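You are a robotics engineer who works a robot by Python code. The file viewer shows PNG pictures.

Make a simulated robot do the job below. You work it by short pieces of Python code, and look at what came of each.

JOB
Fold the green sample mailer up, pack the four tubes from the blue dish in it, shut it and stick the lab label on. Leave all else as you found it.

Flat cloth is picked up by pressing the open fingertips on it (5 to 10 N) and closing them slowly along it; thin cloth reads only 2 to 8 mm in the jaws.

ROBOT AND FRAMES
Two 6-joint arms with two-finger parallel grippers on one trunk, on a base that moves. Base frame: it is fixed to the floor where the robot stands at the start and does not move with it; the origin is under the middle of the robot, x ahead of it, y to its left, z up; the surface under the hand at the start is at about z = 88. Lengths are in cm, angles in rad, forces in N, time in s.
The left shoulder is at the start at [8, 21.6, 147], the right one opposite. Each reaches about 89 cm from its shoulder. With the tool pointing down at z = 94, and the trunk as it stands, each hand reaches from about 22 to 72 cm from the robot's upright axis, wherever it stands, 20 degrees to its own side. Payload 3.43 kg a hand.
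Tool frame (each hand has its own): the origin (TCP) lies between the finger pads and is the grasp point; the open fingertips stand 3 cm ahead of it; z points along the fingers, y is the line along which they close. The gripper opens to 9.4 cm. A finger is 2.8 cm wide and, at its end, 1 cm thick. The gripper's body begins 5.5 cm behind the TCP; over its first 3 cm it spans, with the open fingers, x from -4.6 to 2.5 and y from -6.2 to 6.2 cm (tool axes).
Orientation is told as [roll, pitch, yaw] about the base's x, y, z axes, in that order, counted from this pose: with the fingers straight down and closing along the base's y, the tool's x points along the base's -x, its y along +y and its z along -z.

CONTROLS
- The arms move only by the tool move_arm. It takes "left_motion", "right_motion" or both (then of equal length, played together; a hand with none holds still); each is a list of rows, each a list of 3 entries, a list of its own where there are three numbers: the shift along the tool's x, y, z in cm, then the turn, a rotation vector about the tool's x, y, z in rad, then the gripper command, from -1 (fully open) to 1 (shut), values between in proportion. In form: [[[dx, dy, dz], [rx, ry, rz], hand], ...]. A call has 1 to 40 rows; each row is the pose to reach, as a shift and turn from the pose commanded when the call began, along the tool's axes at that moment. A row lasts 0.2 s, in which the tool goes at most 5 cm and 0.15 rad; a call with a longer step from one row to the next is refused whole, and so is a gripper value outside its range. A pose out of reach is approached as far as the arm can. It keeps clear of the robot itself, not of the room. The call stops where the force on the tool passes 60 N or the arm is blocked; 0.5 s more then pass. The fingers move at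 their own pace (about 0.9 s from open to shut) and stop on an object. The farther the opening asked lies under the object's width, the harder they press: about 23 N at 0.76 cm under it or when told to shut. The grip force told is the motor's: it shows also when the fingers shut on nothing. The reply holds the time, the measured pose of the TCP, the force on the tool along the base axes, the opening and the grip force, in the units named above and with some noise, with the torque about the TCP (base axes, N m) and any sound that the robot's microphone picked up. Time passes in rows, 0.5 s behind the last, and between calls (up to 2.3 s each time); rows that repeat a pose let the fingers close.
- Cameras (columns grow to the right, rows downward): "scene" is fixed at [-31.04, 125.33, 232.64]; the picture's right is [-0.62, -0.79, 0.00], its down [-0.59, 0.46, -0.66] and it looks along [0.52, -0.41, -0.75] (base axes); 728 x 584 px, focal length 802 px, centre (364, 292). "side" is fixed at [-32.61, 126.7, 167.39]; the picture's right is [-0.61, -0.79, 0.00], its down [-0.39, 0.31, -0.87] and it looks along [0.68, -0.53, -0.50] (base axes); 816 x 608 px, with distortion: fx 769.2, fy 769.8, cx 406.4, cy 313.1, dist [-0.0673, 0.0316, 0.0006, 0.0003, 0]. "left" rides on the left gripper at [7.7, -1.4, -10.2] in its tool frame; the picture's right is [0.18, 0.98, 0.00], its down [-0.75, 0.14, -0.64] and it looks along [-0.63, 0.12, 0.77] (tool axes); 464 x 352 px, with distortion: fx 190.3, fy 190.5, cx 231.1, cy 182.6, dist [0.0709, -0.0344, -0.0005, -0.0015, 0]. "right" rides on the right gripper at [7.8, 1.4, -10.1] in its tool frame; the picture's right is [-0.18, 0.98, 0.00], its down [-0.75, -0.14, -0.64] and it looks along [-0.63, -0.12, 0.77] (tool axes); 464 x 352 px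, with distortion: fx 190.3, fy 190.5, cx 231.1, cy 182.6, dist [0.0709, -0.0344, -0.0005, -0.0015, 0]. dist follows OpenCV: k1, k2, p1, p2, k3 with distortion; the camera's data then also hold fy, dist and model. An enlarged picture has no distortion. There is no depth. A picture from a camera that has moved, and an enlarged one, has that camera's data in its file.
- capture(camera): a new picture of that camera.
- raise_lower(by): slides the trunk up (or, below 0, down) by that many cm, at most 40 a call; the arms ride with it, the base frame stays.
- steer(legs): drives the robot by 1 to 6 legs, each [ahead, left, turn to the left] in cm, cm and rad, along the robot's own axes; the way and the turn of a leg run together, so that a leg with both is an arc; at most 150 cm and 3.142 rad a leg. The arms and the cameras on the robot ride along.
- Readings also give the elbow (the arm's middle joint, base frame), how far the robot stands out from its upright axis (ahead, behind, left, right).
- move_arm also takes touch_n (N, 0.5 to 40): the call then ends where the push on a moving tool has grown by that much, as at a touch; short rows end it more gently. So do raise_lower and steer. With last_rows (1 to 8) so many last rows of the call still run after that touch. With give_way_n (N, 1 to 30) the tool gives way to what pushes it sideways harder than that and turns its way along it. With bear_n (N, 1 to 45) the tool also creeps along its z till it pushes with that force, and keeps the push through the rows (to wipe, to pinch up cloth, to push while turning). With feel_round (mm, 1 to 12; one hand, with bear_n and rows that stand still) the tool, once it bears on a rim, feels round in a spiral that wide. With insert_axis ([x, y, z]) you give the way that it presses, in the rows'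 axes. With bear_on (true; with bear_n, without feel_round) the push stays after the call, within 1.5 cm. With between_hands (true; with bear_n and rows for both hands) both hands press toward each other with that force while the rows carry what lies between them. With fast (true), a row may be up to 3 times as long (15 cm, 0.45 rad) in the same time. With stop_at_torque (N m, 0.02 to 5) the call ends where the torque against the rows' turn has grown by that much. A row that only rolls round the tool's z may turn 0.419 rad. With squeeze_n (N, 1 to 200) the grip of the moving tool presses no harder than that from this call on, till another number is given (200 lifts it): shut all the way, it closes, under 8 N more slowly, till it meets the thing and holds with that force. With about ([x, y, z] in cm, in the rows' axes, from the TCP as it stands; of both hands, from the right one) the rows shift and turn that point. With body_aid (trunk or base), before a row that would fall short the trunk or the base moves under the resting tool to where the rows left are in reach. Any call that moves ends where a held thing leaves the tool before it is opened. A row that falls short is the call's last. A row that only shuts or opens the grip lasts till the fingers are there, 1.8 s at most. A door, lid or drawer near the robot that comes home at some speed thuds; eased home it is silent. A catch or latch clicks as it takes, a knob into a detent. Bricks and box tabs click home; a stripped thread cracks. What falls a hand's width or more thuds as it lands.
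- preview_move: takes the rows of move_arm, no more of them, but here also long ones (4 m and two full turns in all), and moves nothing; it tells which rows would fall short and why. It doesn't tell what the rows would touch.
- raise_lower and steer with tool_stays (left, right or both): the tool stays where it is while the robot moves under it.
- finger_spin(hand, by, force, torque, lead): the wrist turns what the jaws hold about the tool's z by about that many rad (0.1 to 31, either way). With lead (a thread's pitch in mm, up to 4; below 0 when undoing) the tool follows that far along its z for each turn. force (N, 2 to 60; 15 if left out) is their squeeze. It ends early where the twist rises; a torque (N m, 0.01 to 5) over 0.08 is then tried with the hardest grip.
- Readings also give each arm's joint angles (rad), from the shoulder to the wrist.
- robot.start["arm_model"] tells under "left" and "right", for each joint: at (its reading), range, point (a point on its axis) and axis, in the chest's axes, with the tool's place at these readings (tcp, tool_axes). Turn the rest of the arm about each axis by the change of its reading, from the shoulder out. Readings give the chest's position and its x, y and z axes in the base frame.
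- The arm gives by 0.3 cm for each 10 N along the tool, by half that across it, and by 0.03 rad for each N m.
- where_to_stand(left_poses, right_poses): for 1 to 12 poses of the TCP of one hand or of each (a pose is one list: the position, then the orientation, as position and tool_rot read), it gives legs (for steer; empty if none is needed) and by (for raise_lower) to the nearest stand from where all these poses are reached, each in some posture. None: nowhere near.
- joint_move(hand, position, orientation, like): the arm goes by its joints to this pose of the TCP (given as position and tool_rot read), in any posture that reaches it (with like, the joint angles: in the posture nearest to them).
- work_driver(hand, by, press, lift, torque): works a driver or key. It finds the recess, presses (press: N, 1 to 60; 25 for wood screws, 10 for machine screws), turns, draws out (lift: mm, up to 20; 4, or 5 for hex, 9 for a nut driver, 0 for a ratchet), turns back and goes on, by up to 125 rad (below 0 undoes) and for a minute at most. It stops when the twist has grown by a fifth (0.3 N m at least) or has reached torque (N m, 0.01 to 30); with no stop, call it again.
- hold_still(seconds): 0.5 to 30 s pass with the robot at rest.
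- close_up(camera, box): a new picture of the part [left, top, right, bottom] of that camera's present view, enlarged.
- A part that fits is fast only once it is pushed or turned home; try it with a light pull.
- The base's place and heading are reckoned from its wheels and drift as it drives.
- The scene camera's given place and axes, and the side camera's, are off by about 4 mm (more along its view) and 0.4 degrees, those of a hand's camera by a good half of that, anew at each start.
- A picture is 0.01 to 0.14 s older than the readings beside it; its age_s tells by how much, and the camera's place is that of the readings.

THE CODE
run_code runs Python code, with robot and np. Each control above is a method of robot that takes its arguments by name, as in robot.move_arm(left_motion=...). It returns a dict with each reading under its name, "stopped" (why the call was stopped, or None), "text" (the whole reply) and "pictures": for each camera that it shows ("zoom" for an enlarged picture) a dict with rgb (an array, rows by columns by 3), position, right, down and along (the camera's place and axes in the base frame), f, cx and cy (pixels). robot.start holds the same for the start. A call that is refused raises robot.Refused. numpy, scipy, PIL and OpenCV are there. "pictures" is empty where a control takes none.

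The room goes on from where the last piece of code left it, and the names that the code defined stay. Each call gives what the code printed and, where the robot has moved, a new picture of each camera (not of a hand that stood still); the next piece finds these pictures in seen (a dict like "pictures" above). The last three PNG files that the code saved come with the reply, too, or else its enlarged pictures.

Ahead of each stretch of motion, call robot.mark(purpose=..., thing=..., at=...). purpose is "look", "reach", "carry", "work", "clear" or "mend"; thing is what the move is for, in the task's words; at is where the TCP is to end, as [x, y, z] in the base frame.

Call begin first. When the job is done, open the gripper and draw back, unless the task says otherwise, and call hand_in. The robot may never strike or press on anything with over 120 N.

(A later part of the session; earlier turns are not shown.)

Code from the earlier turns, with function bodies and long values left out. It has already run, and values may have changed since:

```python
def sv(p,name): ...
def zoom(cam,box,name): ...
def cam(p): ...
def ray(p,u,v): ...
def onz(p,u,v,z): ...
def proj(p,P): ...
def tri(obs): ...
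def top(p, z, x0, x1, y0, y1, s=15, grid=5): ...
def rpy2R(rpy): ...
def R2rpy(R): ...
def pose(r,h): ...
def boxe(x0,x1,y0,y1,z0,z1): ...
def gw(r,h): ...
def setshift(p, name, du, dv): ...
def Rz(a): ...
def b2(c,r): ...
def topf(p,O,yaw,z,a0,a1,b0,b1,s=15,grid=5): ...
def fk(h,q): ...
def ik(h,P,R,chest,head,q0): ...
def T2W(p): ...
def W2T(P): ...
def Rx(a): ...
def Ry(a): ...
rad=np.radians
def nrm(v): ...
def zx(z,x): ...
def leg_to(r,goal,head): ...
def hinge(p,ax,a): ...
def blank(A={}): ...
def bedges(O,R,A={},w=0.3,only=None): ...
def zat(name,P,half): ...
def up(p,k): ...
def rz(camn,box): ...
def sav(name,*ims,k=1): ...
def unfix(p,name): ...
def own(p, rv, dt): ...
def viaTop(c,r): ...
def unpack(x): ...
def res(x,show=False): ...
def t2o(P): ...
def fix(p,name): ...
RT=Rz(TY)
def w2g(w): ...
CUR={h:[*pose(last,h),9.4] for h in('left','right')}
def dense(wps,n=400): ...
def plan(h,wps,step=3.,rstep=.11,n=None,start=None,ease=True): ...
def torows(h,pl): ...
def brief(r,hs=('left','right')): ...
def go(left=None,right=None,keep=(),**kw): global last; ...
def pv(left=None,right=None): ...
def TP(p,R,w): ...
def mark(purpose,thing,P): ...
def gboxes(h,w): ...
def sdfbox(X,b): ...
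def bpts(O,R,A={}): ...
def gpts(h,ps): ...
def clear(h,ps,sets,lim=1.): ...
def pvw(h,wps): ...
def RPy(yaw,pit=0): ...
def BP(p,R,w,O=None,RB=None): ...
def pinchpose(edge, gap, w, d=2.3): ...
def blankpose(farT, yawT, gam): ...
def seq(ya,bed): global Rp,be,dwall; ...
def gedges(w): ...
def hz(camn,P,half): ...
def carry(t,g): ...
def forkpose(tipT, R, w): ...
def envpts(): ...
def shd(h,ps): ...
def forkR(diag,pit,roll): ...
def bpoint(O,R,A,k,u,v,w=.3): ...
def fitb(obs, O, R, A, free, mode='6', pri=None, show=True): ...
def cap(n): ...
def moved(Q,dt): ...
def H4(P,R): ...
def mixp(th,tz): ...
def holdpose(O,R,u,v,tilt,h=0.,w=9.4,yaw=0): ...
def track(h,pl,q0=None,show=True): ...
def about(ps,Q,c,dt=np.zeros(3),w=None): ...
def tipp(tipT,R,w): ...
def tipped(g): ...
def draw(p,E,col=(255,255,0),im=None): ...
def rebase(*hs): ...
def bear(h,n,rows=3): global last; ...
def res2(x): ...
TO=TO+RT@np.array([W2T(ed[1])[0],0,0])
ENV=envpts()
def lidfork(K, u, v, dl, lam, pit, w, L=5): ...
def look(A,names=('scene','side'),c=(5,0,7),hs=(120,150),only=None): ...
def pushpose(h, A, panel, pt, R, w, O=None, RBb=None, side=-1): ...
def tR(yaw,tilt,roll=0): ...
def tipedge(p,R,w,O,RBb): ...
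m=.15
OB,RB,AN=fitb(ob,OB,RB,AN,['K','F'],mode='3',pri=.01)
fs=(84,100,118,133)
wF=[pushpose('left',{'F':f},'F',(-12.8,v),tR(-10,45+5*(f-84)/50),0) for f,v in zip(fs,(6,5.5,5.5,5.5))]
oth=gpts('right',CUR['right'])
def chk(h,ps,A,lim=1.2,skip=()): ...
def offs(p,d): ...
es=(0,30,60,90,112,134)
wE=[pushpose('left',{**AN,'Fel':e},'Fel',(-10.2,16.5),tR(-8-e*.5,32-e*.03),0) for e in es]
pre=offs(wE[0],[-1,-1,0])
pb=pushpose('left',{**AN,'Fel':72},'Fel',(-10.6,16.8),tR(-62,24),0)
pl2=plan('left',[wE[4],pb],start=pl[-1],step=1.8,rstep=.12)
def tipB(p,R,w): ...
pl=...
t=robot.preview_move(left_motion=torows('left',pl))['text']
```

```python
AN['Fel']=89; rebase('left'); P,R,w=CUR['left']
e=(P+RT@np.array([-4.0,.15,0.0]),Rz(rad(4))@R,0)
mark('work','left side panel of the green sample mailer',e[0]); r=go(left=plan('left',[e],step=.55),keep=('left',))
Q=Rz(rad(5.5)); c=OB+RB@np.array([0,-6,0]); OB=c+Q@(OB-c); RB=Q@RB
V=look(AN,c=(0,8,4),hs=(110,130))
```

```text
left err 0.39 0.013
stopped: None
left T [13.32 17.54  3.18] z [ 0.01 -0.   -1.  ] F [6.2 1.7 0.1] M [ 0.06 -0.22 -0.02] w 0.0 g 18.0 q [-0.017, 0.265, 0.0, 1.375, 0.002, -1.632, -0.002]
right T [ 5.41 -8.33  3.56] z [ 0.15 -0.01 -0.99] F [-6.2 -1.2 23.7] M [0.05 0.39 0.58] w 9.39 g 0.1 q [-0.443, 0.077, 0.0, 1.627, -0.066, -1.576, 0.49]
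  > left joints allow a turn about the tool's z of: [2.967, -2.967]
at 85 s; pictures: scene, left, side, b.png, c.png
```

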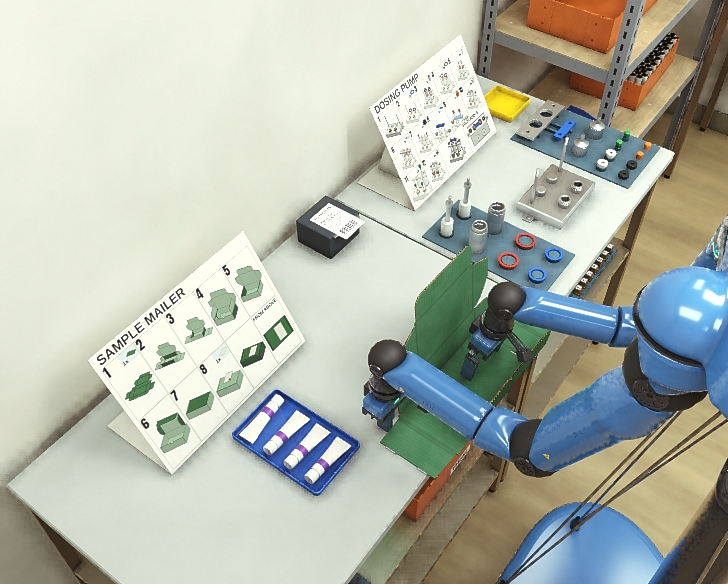

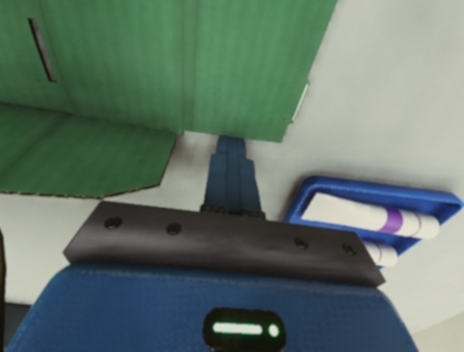

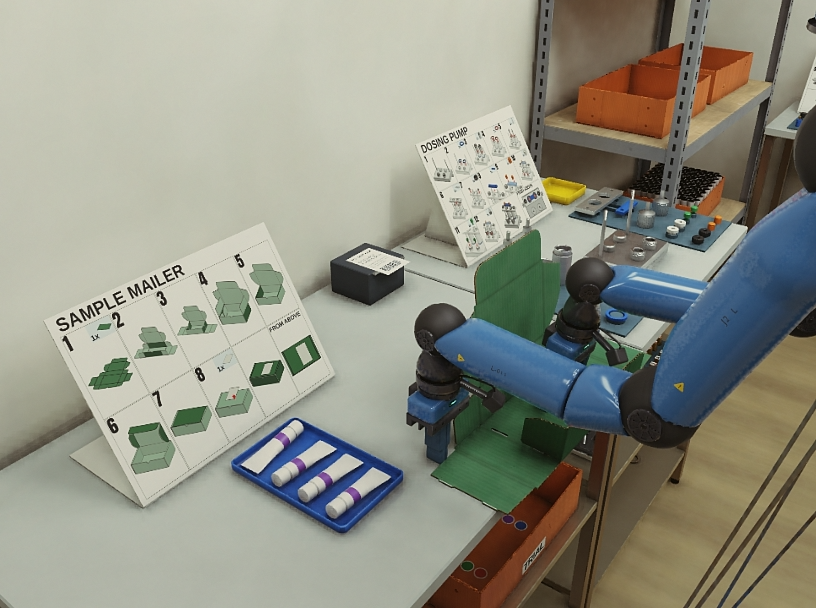

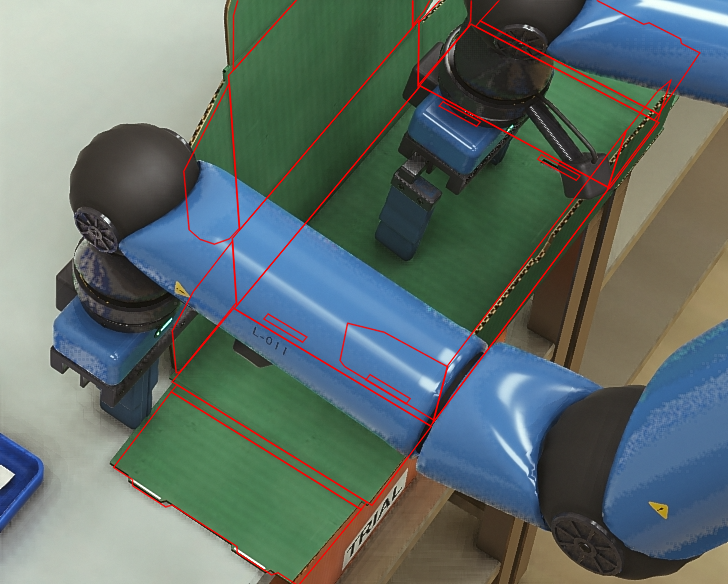

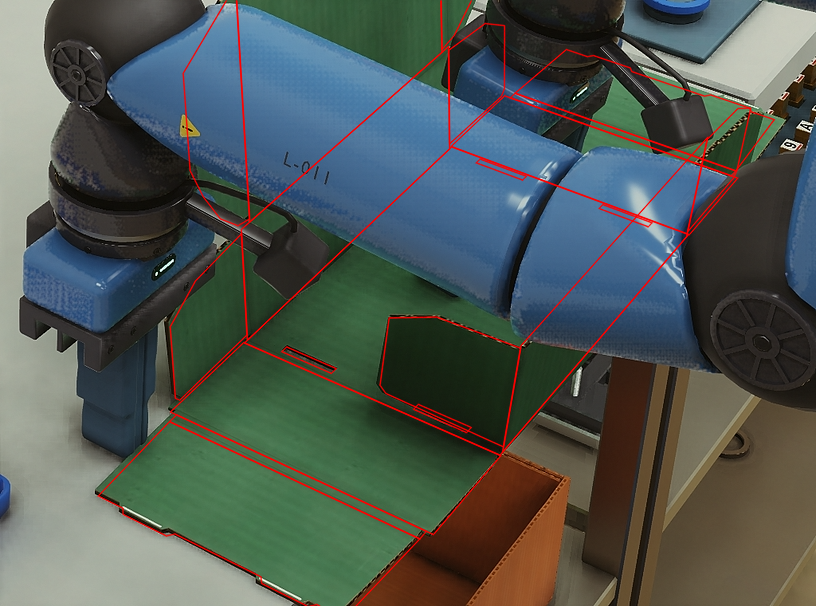

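```python
s1,s2=V['scene'],V['side']
ob=[(s2,'Il',(6.85,25.9),(96,490)),(s2,'base',(5.4,10.98),(285,346)),(s2,'base',(2.4,10.98),(335,368)),(s2,'Kel',(12.52,18.28,m),(167,320)),(s2,'Ir',(-6.85,-25.9),(786,120)),(s2,'Ol',(-7.5,18.6),(430,533)),(s1,'Il',(6.85,25.9),(110,462)),(s1,'L',(28.8,10.5,m),(225,68)),(s1,'Fer',(-12.52,-18.28,m),(677,88))]
OB,RB,AN=fitb(ob,OB,RB,AN,[],mode='3')
rebase('left','right')
es=(0,30,60,90,112,135)
def earK(e,h='left',pt=(10.3,16.5)):
    return pushpose('left',{**AN,'Kel':e},'Kel',pt,forkR(-6+e*.21,46+e*.04,0),0)
wE=[earK(e) for e in es]
for e,p in zip(es,wE): print(e,W2T(p[0]).round(1),chk('left',p,{**AN,'Kel':e}))
pre=offs(wE[0],[.9,.2,0]); P,R,w=CUR['left']
pl=plan('left',[(P+RT@np.array([1,0,.8]),R,0),tipB([10.4,19.5,2.4],forkR(-4,64,0),0),pre],step=2,rstep=.13)
for p in pl: print(chk('left',p,AN,.8),end='')
t=robot.preview_move(left_motion=torows('left',pl+plan('left',wE,start=pl[-1],step=1.4)))['text']; print(len(pl),t)
if t.startswith('every'):
    mark('reach','back left ear of the green sample mailer',pl[-1][0]); r=go(left=pl)
    V=look(AN,c=(0,8,4),hs=(110,130)); sav('a.png',draw(up(cap('left'),2),bedges(OB,RB,AN,w=.15),(255,0,0)))
```

```text
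res [0.13 0.06 0.1  0.17 0.12 0.11 0.09 0.4  0.23]
O [ 4.66 -4.58  0.  ] rpy [ 0.   0.  -1.2] {'K': 83.9, 'L': -0.4, 'F': 88.0, 'Dl': 5.4, 'Dr': 5.4, 'T': 3.0, 'Kel': 0.7, 'Ker': 0.7, 'Fel': 89.0}
0 [14.8 14.2  4.6] ['Kel/finM:0.0']
30 [11.7 14.1  4.7] ['Kel/tipM:0.1']
60 [ 9.4 12.4  4.9] ['Kel/tipM:0.1']
90 [8.  9.9 5. ] ['Kel/tipM:0.2']
112 [6.5 7.5 5.1] ['Kel/tipM:0.2', 'Fel/tipP:0.7']
135 [6.6 5.3 5. ] ['Kel/tipM:0.2', 'Fel/finP:0.1']
['Il/tipM:0.6', 'table:0.7'][][][][][][][][]9 every row is in reach
left err 0.35 0.012
stopped: None
left T [15.42 14.23  4.39] z [-0.09 -0.69 -0.72] F [0.1 0.1 0.2] M [-0.01  0.01  0.03] w 0.0 g 18.1 q [0.204, 0.466, 0.0, 0.923, 0.724, -1.662, -0.34]
right T [ 5.41 -8.33  3.56] z [ 0.15 -0.01 -0.99] F [-4.7 -1.4 24.5] M [0.06 0.37 0.54] w 9.4 g 0.1 q [-0.445, 0.077, 0.0, 1.625, -0.07, -1.573, 0.494]
  > left joints allow a turn about the tool's z of: [2.618, -3.316]
at 88 s; pictures: scene, left, side, b.png, c.png, a.png
```

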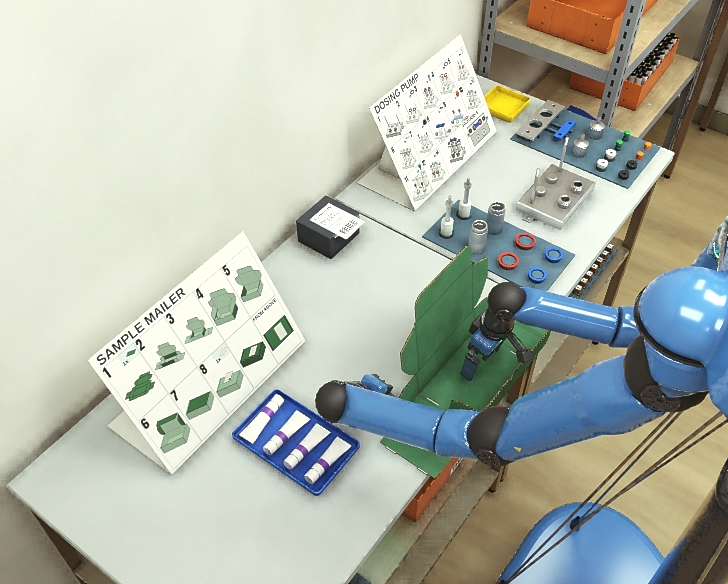

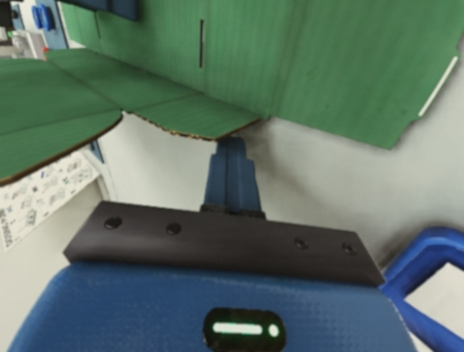

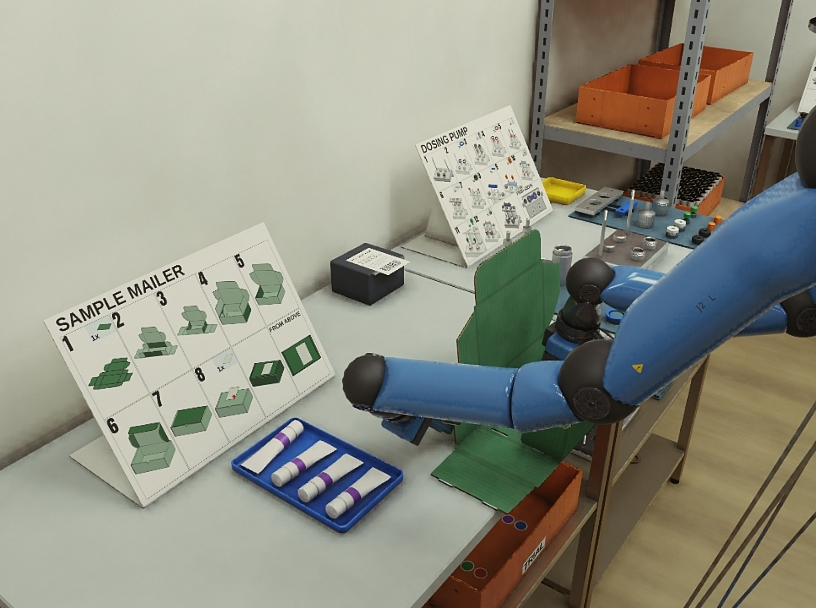

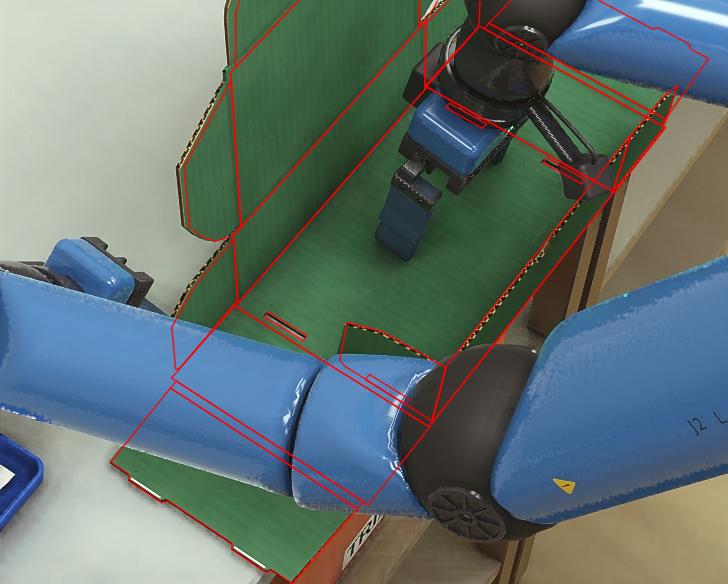

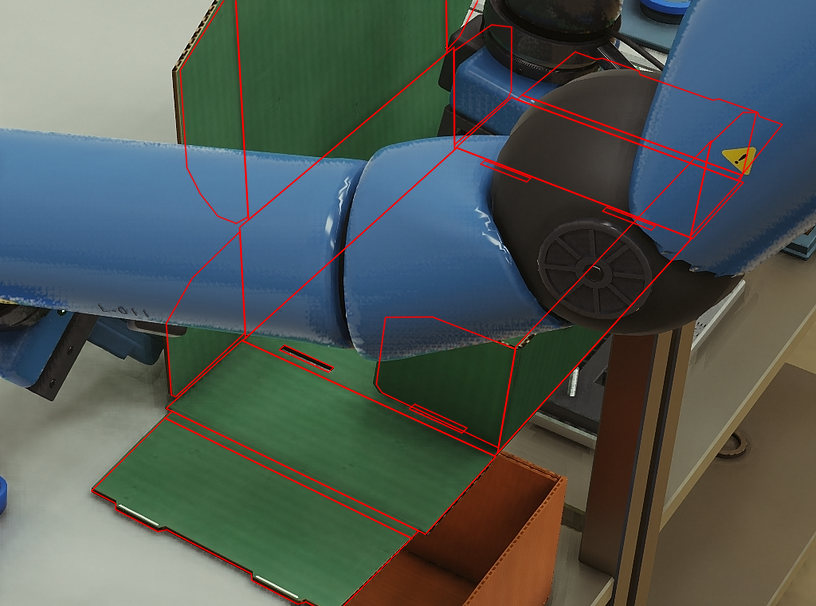

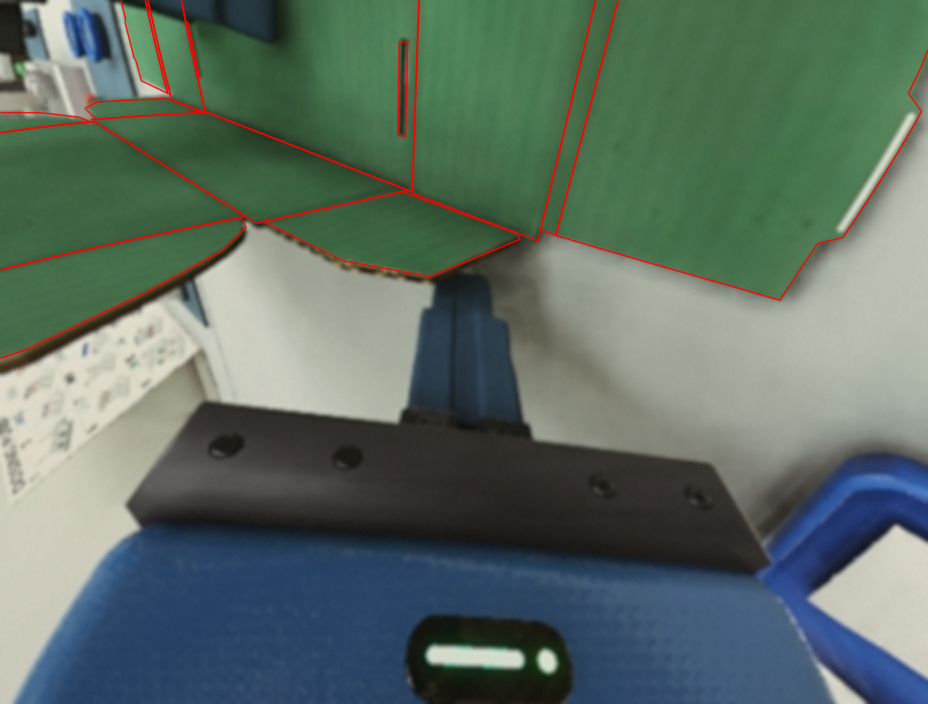

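```python
rebase('left','right'); AN['K']=83.3
def earK(e,r): return pushpose('left',{**AN,'Kel':e},'Kel',(10.3,11.32+r),forkR(-6+e*.15,46+e*.06,0),0)
wE=[earK(e,r) for e,r in zip(es,(5.1,5.1,4.9,4.7,4.5,4.5))]
for e,p in zip(es,wE): print(e,W2T(p[0]).round(1),chk('left',p,{**AN,'Kel':e}))
pl=plan('left',wE,step=1.4,rstep=.12); pl+=[pl[-1]]
pb=pushpose('left',{**AN,'Kel':62},'Kel',(10.8,16.2),forkR(14,54,0),0)
pl2=plan('left',[wE[4],offs(pb,[-1.5,1,0])],start=pl[-1],step=1.8,rstep=.12)
for p in pl2: print(chk('left',p,{**AN,'Kel':90},.8),end='')
t=robot.preview_move(left_motion=torows('left',pl+pl2))['text']; print(len(pl),len(pl2),t)
if t.startswith('every'):
    mark('work','back left ear of the green sample mailer',pl[-1][0]); r=go(left=pl+pl2,keep=('left',))
    AN['Kel']=90; V=look(AN,c=(0,8,4),hs=(80,100)); pl1=up(cap('left'),2); sav('a.png',draw(pl1,bedges(OB,RB,AN,w=.15),(255,0,0)))
```

```text
0 [14.8 14.1  4.6] ['Kel/finM:0.0']
30 [11.9 13.9  4.7] ['Kel/tipM:0.1']
60 [ 9.9 12.1  5. ] ['Kel/tipM:0.2']
90 [8.5 9.8 5.1] ['Kel/tipM:0.2']
112 [6.9 7.7 5.1] ['Kel/tipM:0.2', 'Fel/tipP:1.2']
135 [7.4 5.9 5.1] ['Kel/tipM:0.2']
['Kel/finM:-0.9']['Kel/tipM:-0.6']['Kel/tipM:0.2'][][][]13 6 every row is in reach
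left err 0.16 0.002
stopped: None
left T [ 7.67 13.03  5.68] z [ 0.13 -0.57 -0.81] F [ 0.4  0.5 -0.1] M [-0.01  0.   -0.04] w 0.0 g 18.1 q [0.173, 0.049, 0.0, 1.611, 0.625, -1.607, 0.106]
right T [ 5.41 -8.33  3.56] z [ 0.15 -0.01 -0.99] F [-4.7 -1.1 24.4] M [0.03 0.38 0.5 ] w 9.4 g 0.1 q [-0.445, 0.077, 0.0, 1.623, -0.07, -1.573, 0.496]
  > left joints allow a turn about the tool's z of: [2.967, -2.793]
at 92 s; pictures: scene, left, side, b.png, c.png, a.png
```

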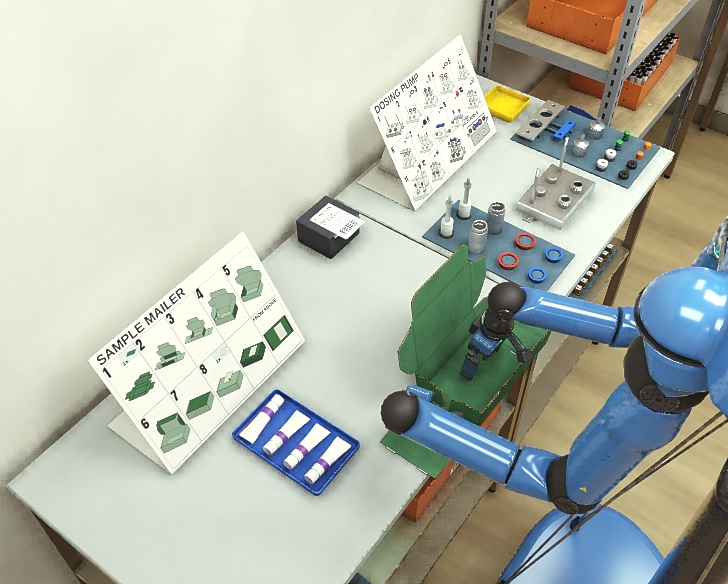

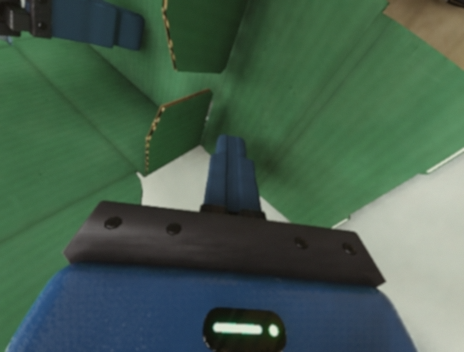

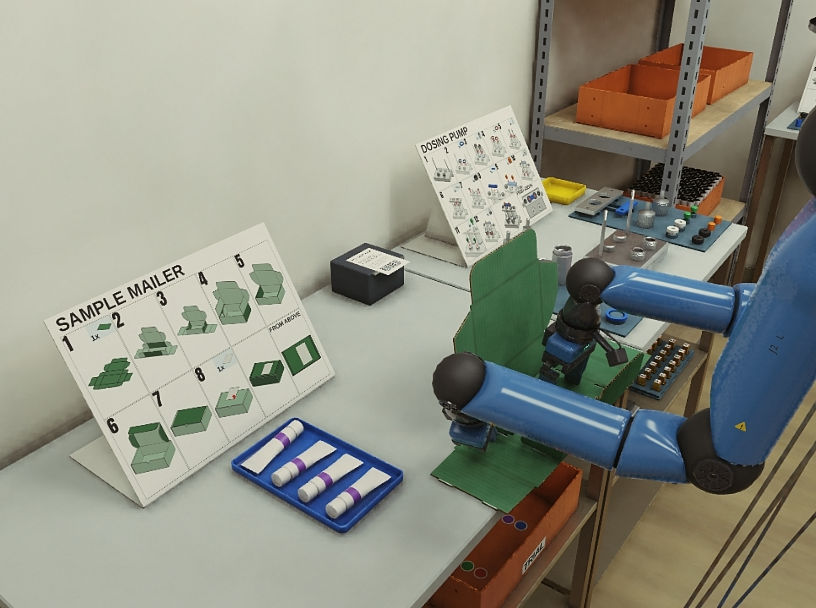

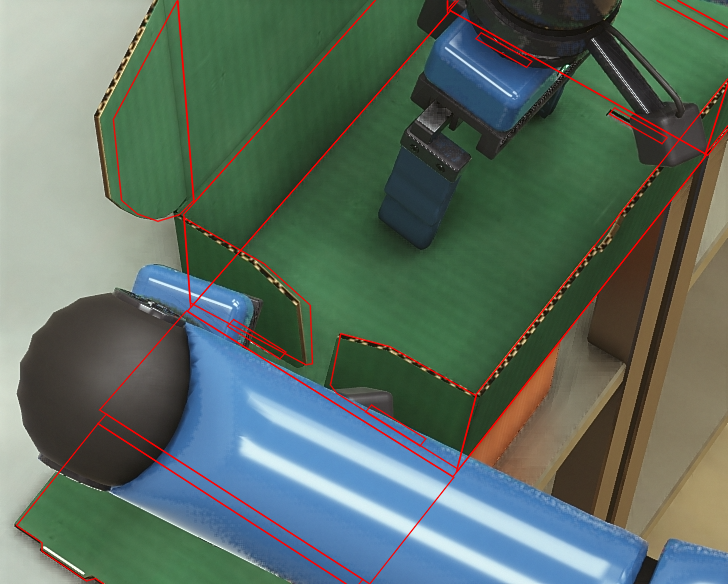

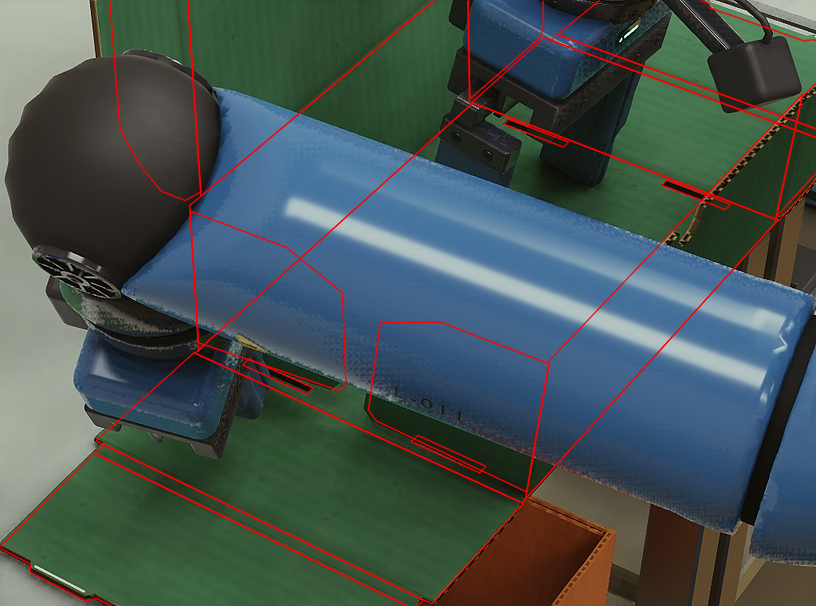

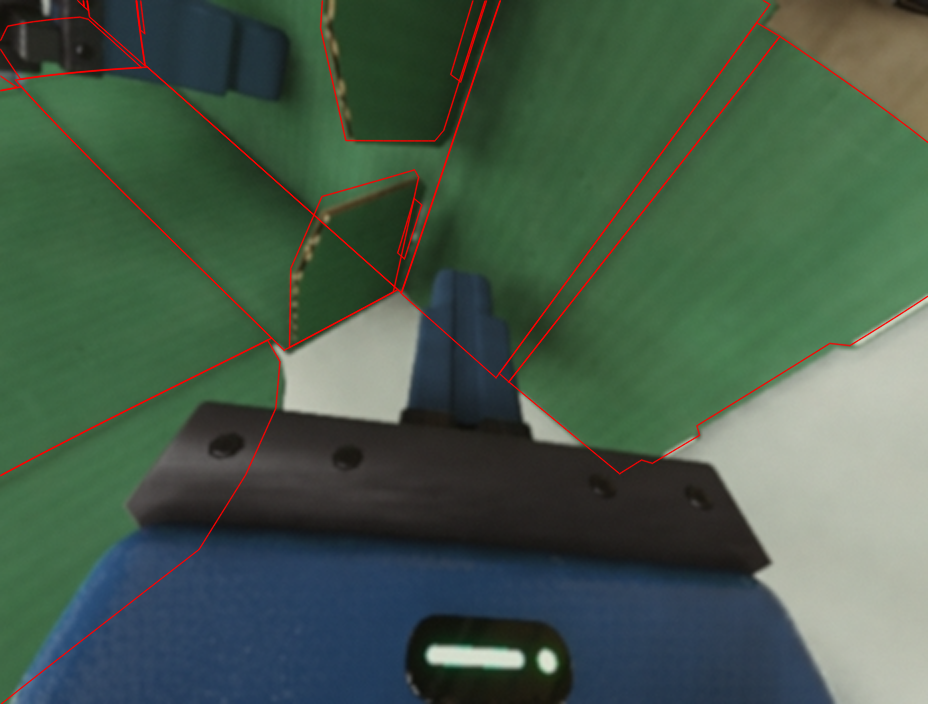

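```python
s1=V['scene']
ob=[(s1,'Dl',(26.06,16.3,m),(98,116)),(s1,'Kel',(12.52,18.28,m),(301,300)),(s1,'Kel',(13.8,15.8,m),(258,262)),(s1,'Kel',(14.1,11.32,m),(178,215)),(s1,'Fel',(-12.52,18.28,m),(340,336)),(s1,'Fel',(-14.1,11.32,m),(474,395)),(pl1,'Kel',(12.52,18.28,m),(326,213)),(pl1,'Kel',(8.15,18.28,m),(417,180)),(pl1,'Fel',(-12.52,18.28,m),(349,141)),(pl1,'Fel',(-8.15,18.28,m),(440,143))]
OB,RB,AN=fitb(ob,OB,RB,AN,['K','Kel','Fel','F'],mode='0',pri=.01)
def pushpose(h,A,panel,pt,R,w,O=None,RBb=None,side=-1,fing=0):
    O=OB if O is None else O; RBb=RB if RBb is None else RBb
    T=blank(A)[panel][0]; n=-side*T[:3,2]; c=(T@np.array([pt[0],pt[1],.15+.15*side,1]))[:3]
    ys=(-(w/2+1),w/2+1) if fing==0 else (fing*w/2,fing*(w/2+1))
    V=np.array([[x,y,3] for x in(-1.35,1.35) for y in ys])@R.T; d=V@n
    wt=np.exp((d-d.max())/.25); v=(V*wt[:,None]).sum(0)/wt.sum(); v=v+n*(d.max()-v@n)
    P=c-v; X=bpts(np.zeros(3),np.eye(3),A)[panel]; ok={0:'PM',1:'P',-1:'M'}[fing]
    for _ in range(25):
        Y=(X-P)@R; m_=min(sdfbox(Y,b).min() for nn,b in gboxes(h,w) if nn[:3] in('tip','fin') and nn[3] in ok)-.15
        if m_>-.06: break
        P=P-n*min(.3,-m_+.02)
    return (O+RBb@P,RBb@R,w)
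rebase('left','right')
st1=[(0,0,-5.75,tR(0,52),0),(10,8,-5.4,tR(0,52),0),(30,8,-4.6,tR(-5,50),0),(55,8,-4.3,tR(-10,45),1.5),(75,8,-4,tR(-8,38),4),(88,8,-3,tR(-3,28),6)]
w1=[pushpose('left',{**AN,'Ol':o,'Il':i},'Il',(u,23.6),R,w,fing=-1 if w else 0) for o,i,u,R,w in st1]
for (o,i,*_),p in zip(st1,w1): print(o,i,W2T(p[0]).round(1),chk('left',p,{**AN,'Ol':o,'Il':i}))
st2=[(90,25,-1.5,tR(0,20),6.5),(90,50,-.7,tR(0,16),6.5),(90,75,-.5,tR(0,13),6.3),(90,95,-.5,tR(0,12),6.2)]
w2=[pushpose('left',{**AN,'Ol':o,'Il':i},'Il',(u,24),R,w,fing=-1) for o,i,u,R,w in st2]
for (o,i,*_),p in zip(st2,w2): print(o,i,W2T(p[0]).round(1),chk('left',p,{**AN,'Ol':o,'Il':i}))
e0=offs(w1[0],[0,0,-.45]); e1=offs(w1[0],[-2.4,0,-.2])
pa_=plan('left',[tipB([-4,20.5,3.5],tR(-25,40,15),0),offs(e1,[-.3,0,2.6]),e1,e0],step=2.6,rstep=.13)
for p in pa_: print(chk('left',p,AN,.8),end='')
G=(gpts('left',e0)-TO)@RT; print('a max',G[G[:,2]<0][:,0].max())
pl=plan('left',w1+w2,start=pa_[-1],step=1.5); print(len(pa_),len(pl)); pv(left=pa_+pl)
```

```text
res [0.2  0.23 0.12 0.04 0.08 0.08 0.11 0.07 0.08 0.11]
O [ 4.66 -4.58  0.  ] rpy [ 0.   0.  -1.2] {'K': 81.0, 'L': -0.4, 'F': 88.0, 'Dl': 5.4, 'Dr': 5.4, 'T': 3.0, 'Kel': 86.5, 'Ker': 0.7, 'Fel': 87.6}
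0 0 [-3.8 19.2 -0.2] ['Il/tipM:-0.0']
10 8 [-3.4 20.1  2.4] ['Il/tipM:-0.0']
30 8 [-2.5 19.6  6.2] ['Il/finM:-0.0']
55 8 [-1.9 17.  10.9] ['Il/finM:0.0']
75 8 [-1.2 13.7 13.5] ['Il/finM:-0.0']
88 8 [ 0.8 11.3 14.8] ['Il/finM:0.0']
90 25 [ 3.3  9.3 15.3] ['Il/tipM:0.1']
90 50 [ 4.4  7.5 14.2] ['Il/tipM:0.1']
90 75 [ 4.8  6.  12.3] ['Il/tipM:0.1']
90 95 [ 4.8  5.3 10.6] ['Il/tipM:0.1']
[][][][][][][][][][][][][][][][][][]['Il/tipM:0.3']a max -0.5499588263439608
19 22
41 rows: every row is in reach
at 92 s; pictures: scene, side
```

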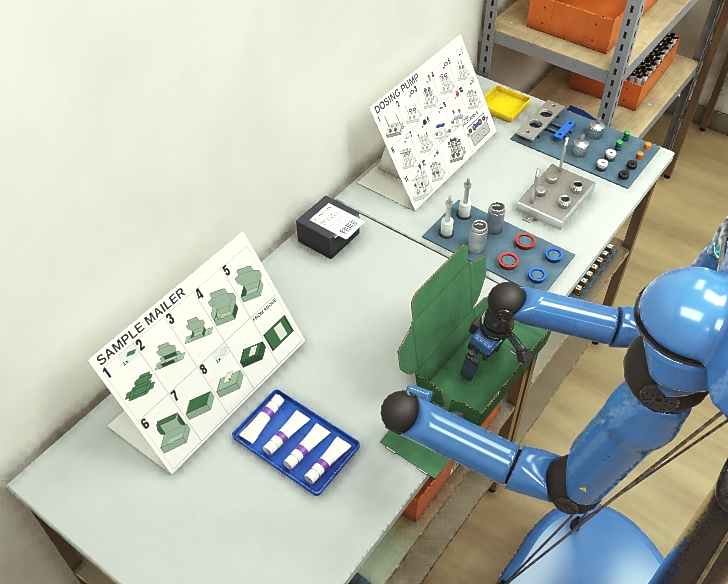

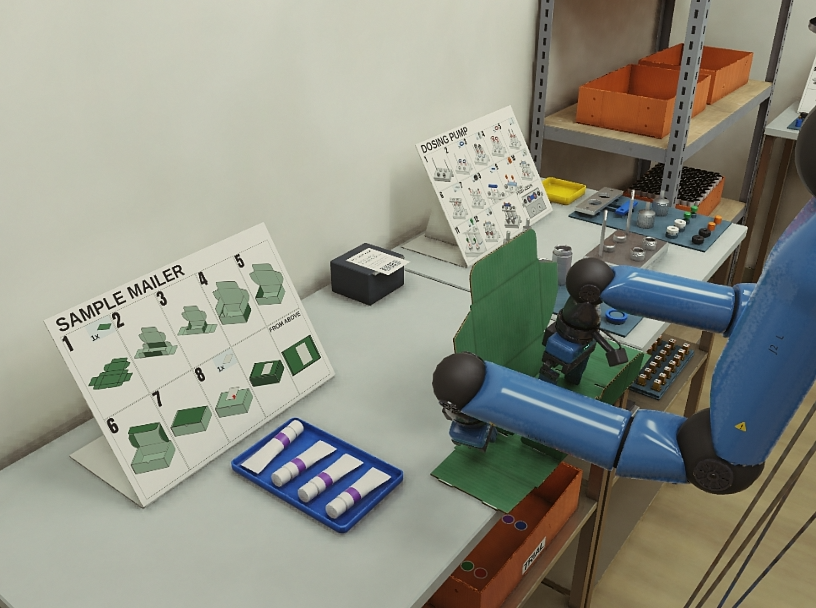

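```python
pa_=plan('left',[tipB([-4,20.5,3.5],tR(-25,40,15),0),offs(e1,[-.3,0,2.6]),e1],step=2.8,rstep=.13)
mark('reach','left side panel of the green sample mailer',e0[0]); r=go(left=pa_); rebase('left')
pl=plan('left',[e0],step=1.)[:-1]; pl+=plan('left',w1,start=pl[-1],step=1.3)
mark('work','left side panel of the green sample mailer',pl[-1][0]); r=go(left=pl,keep=('left',))
A={**AN,'Ol':88,'Il':8}; V=look(A,c=(0,10,7),hs=(85,100)); pl1=up(cap('left'),2); sav('a.png',draw(pl1,bedges(OB,RB,A,w=.15),(255,0,0)))
```

```text
left err 0.35 0.005
stopped: None
left T [-5.86 19.34 -0.33] z [ 0.79 -0.02 -0.61] F [ 0.7  0.6 -0.9] M [0.   0.01 0.  ] w 0.0 g 18.0 q [0.082, -0.625, 0.0, 1.813, 0.244, -0.288, -0.293]
right T [ 5.42 -8.34  3.56] z [ 0.15 -0.01 -0.99] F [-4.1 -0.9 24.4] M [0.03 0.36 0.44] w 9.4 g 0.0 q [-0.445, 0.077, 0.0, 1.623, -0.07, -1.573, 0.496]
  > left joints allow a turn about the tool's z of: [2.793, -3.316]
left err 0.23 0.002
stopped: None
left T [ 0.75 11.49 14.72] z [ 0.47 -0.03 -0.88] F [-0.8  1.9  0.6] M [-0.03  0.02  0.01] w 6.23 g 0.1 q [-0.276, -0.278, 0.0, 2.272, -0.101, -1.52, 0.197]
right T [ 5.75 -8.21  3.57] z [ 0.15 -0.01 -0.99] F [-1.1  0.4 24.3] M [-0.17  0.25 -0.38] w 9.4 g 0.1 q [-0.445, 0.082, 0.0, 1.62, -0.073, -1.571, 0.52]
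  > left joints allow a turn about the tool's z of: [3.142, -2.793]
at 102 s; pictures: scene, left, side, b.png, c.png, a.png
```

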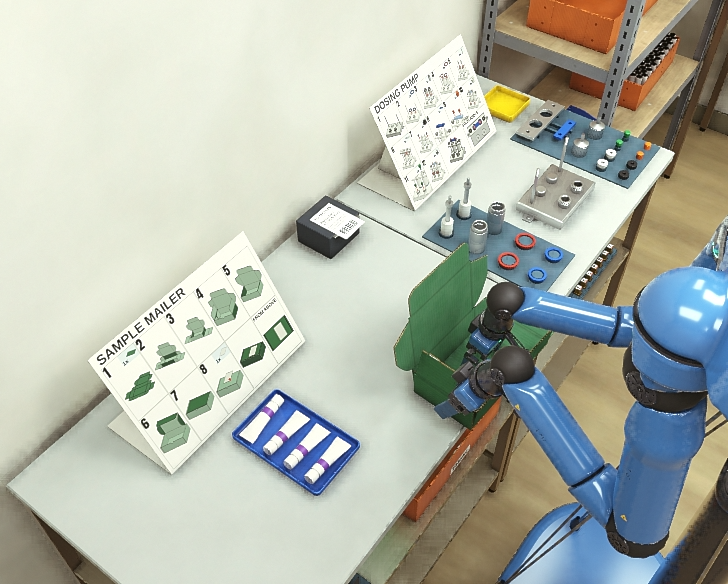

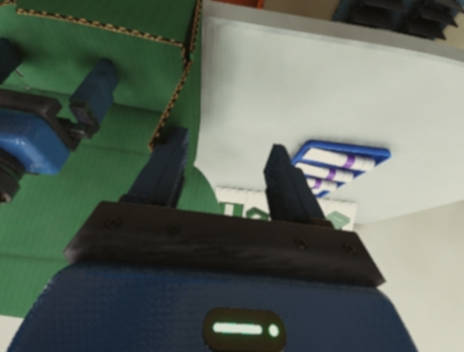

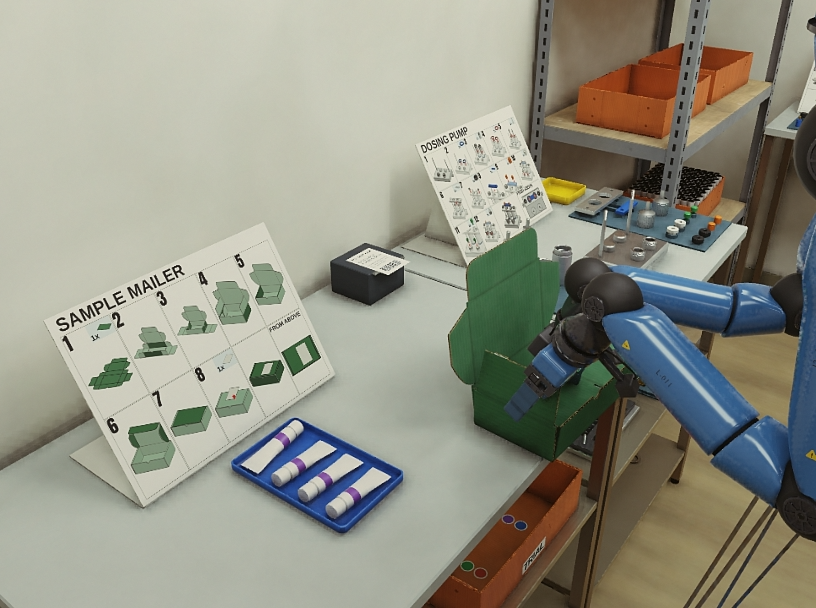

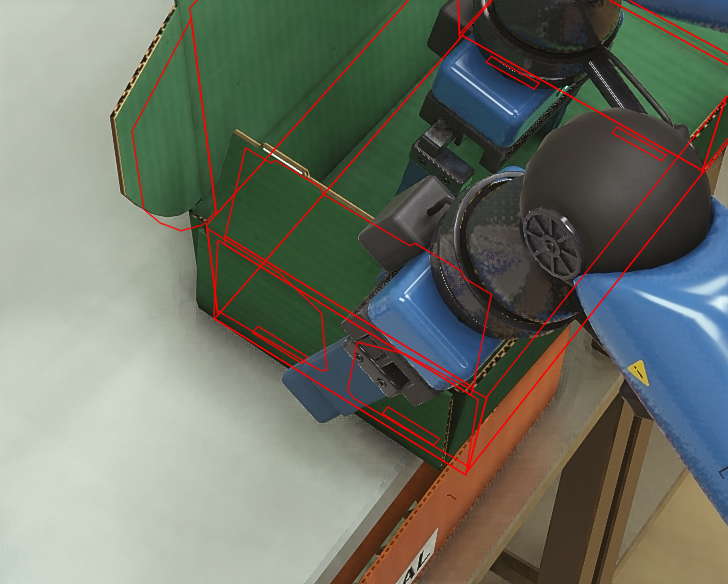

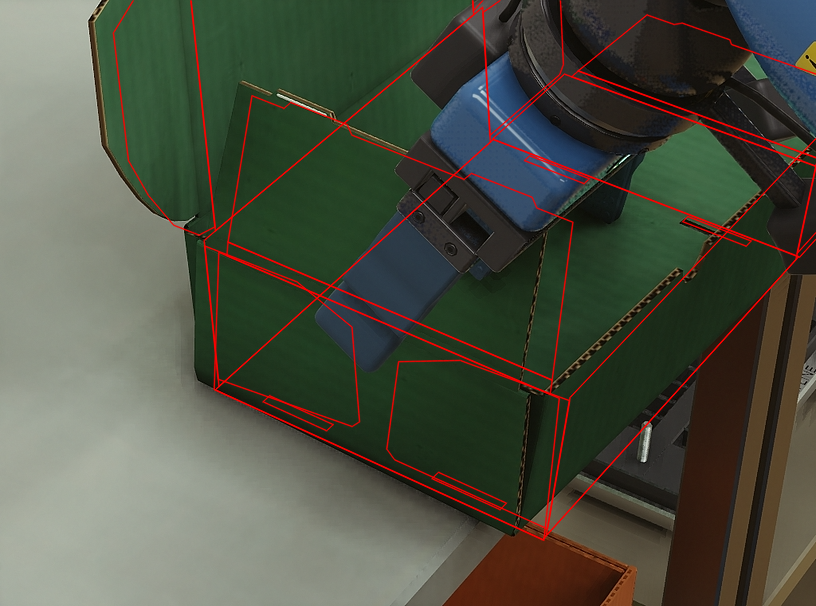

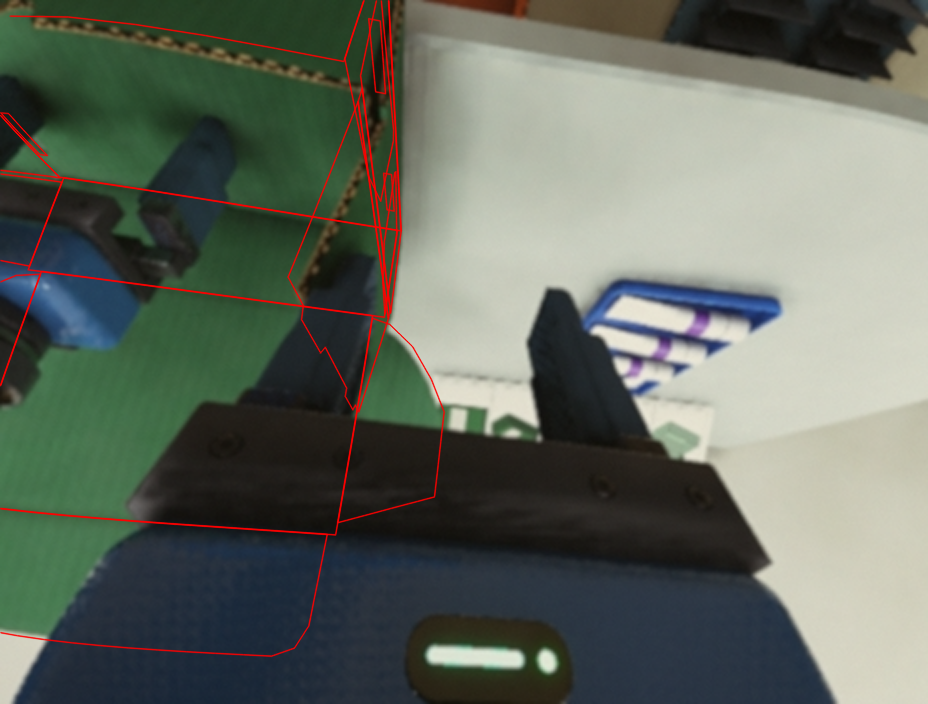

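```python
s1,s2=V['scene'],V['side']
ob=[(s2,'base',(7.5,11.7,0),(197,381)),(s2,'base',(-7.5,11.7,0),(516,534)),(s2,'Ol',(-7.5,18.6,m),(525,388)),(s2,'Il',(6.85,25.9,m),(243,82)),(s2,'Dl',(26.06,16.3,m),(92,21)),(s2,'base',(-2.4,-10.98),(682,221)),(s2,'Ol',(7.5,18.6,0),(186,228)),
(s1,'Il',(6.85,25.9,m),(235,131)),(s1,'Dl',(26.06,16.3,m),(114,116)),(s1,'base',(7.5,11.7,0),(197,305)),(s1,'base',(-7.5,11.7,0),(441,468)),(s1,'Ol',(-7.5,18.6,m),(451,393)),(pl1,'Il',(-6.85,25.9,m),(303,296)),(pl1,'F',(-14.25,11.32,m),(367,90))]
OB,RB,A=fitb(ob,OB,RB,A,['K','Ol','Il','F'],mode='3',pri=.02)
AN.update(K=A['K'],F=A['F'],Kel=90,Fel=90); A.update(Kel=90,Fel=90)
rebase('left','right'); print(chk('left',CUR['left'],A))
sav('c.png',draw(s2,bedges(OB,RB,A,w=.15),(255,0,0)))
w2=[pushpose('left',{**AN,'Ol':o,'Il':i},'Il',(u,24),R,w,fing=-1) for o,i,u,R,w in st2]
for (o,i,*_),p in zip(st2,w2): print(o,i,W2T(p[0]).round(1),chk('left',p,{**AN,'Ol':o,'Il':i},1.6), clear('right',CUR['right'],{'Il':bpts(OB,RB,{**AN,'Ol':o,'Il':i})['Il']},2))
```

```text
res [0.16 0.28 0.18 0.24 0.11 0.03 0.67 0.08 0.15 0.09 0.2  0.08 0.06 0.21]
O [ 5.21 -4.48  0.  ] rpy [ 0.   0.  -3.8] {'K': 81.4, 'L': -0.4, 'F': 85.6, 'Dl': 5.4, 'Dr': 5.4, 'T': 3.0, 'Kel': 86.5, 'Ker': 0.7, 'Fel': 87.6, 'Ol': 87.8, 'Il': 11.4}
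['Il/finM:0.1']
90 25 [ 4.4  9.5 15.3] ['Il/tipM:0.1'] ['table:0.4']
90 50 [ 5.5  7.6 14.2] ['Il/tipM:0.1'] ['table:0.4']
90 75 [ 5.8  6.1 12.3] ['Il/tipM:0.1'] ['table:0.4']
90 95 [ 5.8  5.4 10.6] ['Ol/tipP:1.3', 'Sl/tipP:1.3', 'Il/tipM:0.1'] ['Il/finP:1.7', 'table:0.4']
at 102 s; pictures: c.png
```

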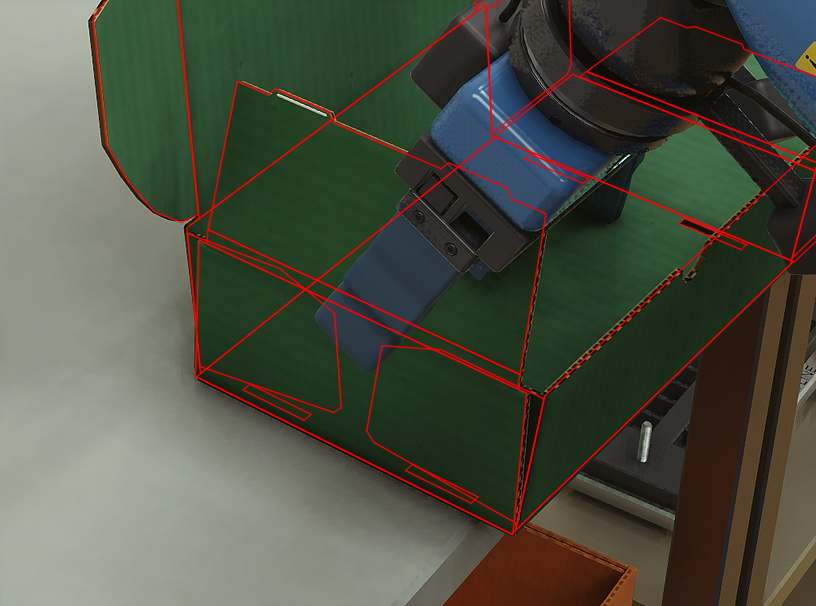

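```python
pl=plan('left',w2,step=1.0); pl+=[pl[-1]]
mark('work','left inner wall of the green sample mailer',pl[-1][0]); r=go(left=pl,keep=('left',))
A={**AN,'Ol':90,'Il':95}; V=look(A,c=(0,10,5),hs=(70,85)); pl1=up(cap('left'),2); sav('a.png',draw(pl1,bedges(OB,RB,A,w=.15),(255,0,0)))
```

```text
left err 0.17 0.003
stopped: None
left T [ 5.89  5.29 10.69] z [ 0.21 -0.02 -0.98] F [-1.  1.  1.] M [-0.02  0.04 -0.03] w 6.24 g 0.1 q [-0.367, 0.04, 0.0, 1.89, -0.065, -1.735, 0.298]
right T [ 5.75 -8.21  3.57] z [ 0.15 -0.01 -0.99] F [-0.6  1.5 23.8] M [-0.14  0.27 -0.3 ] w 9.4 g 0.1 q [-0.445, 0.082, 0.0, 1.62, -0.075, -1.569, 0.52]
  > left joints allow a turn about the tool's z of: [3.316, -0.873]
at 105 s; pictures: scene, left, side, b.png, c.png, a.png
```

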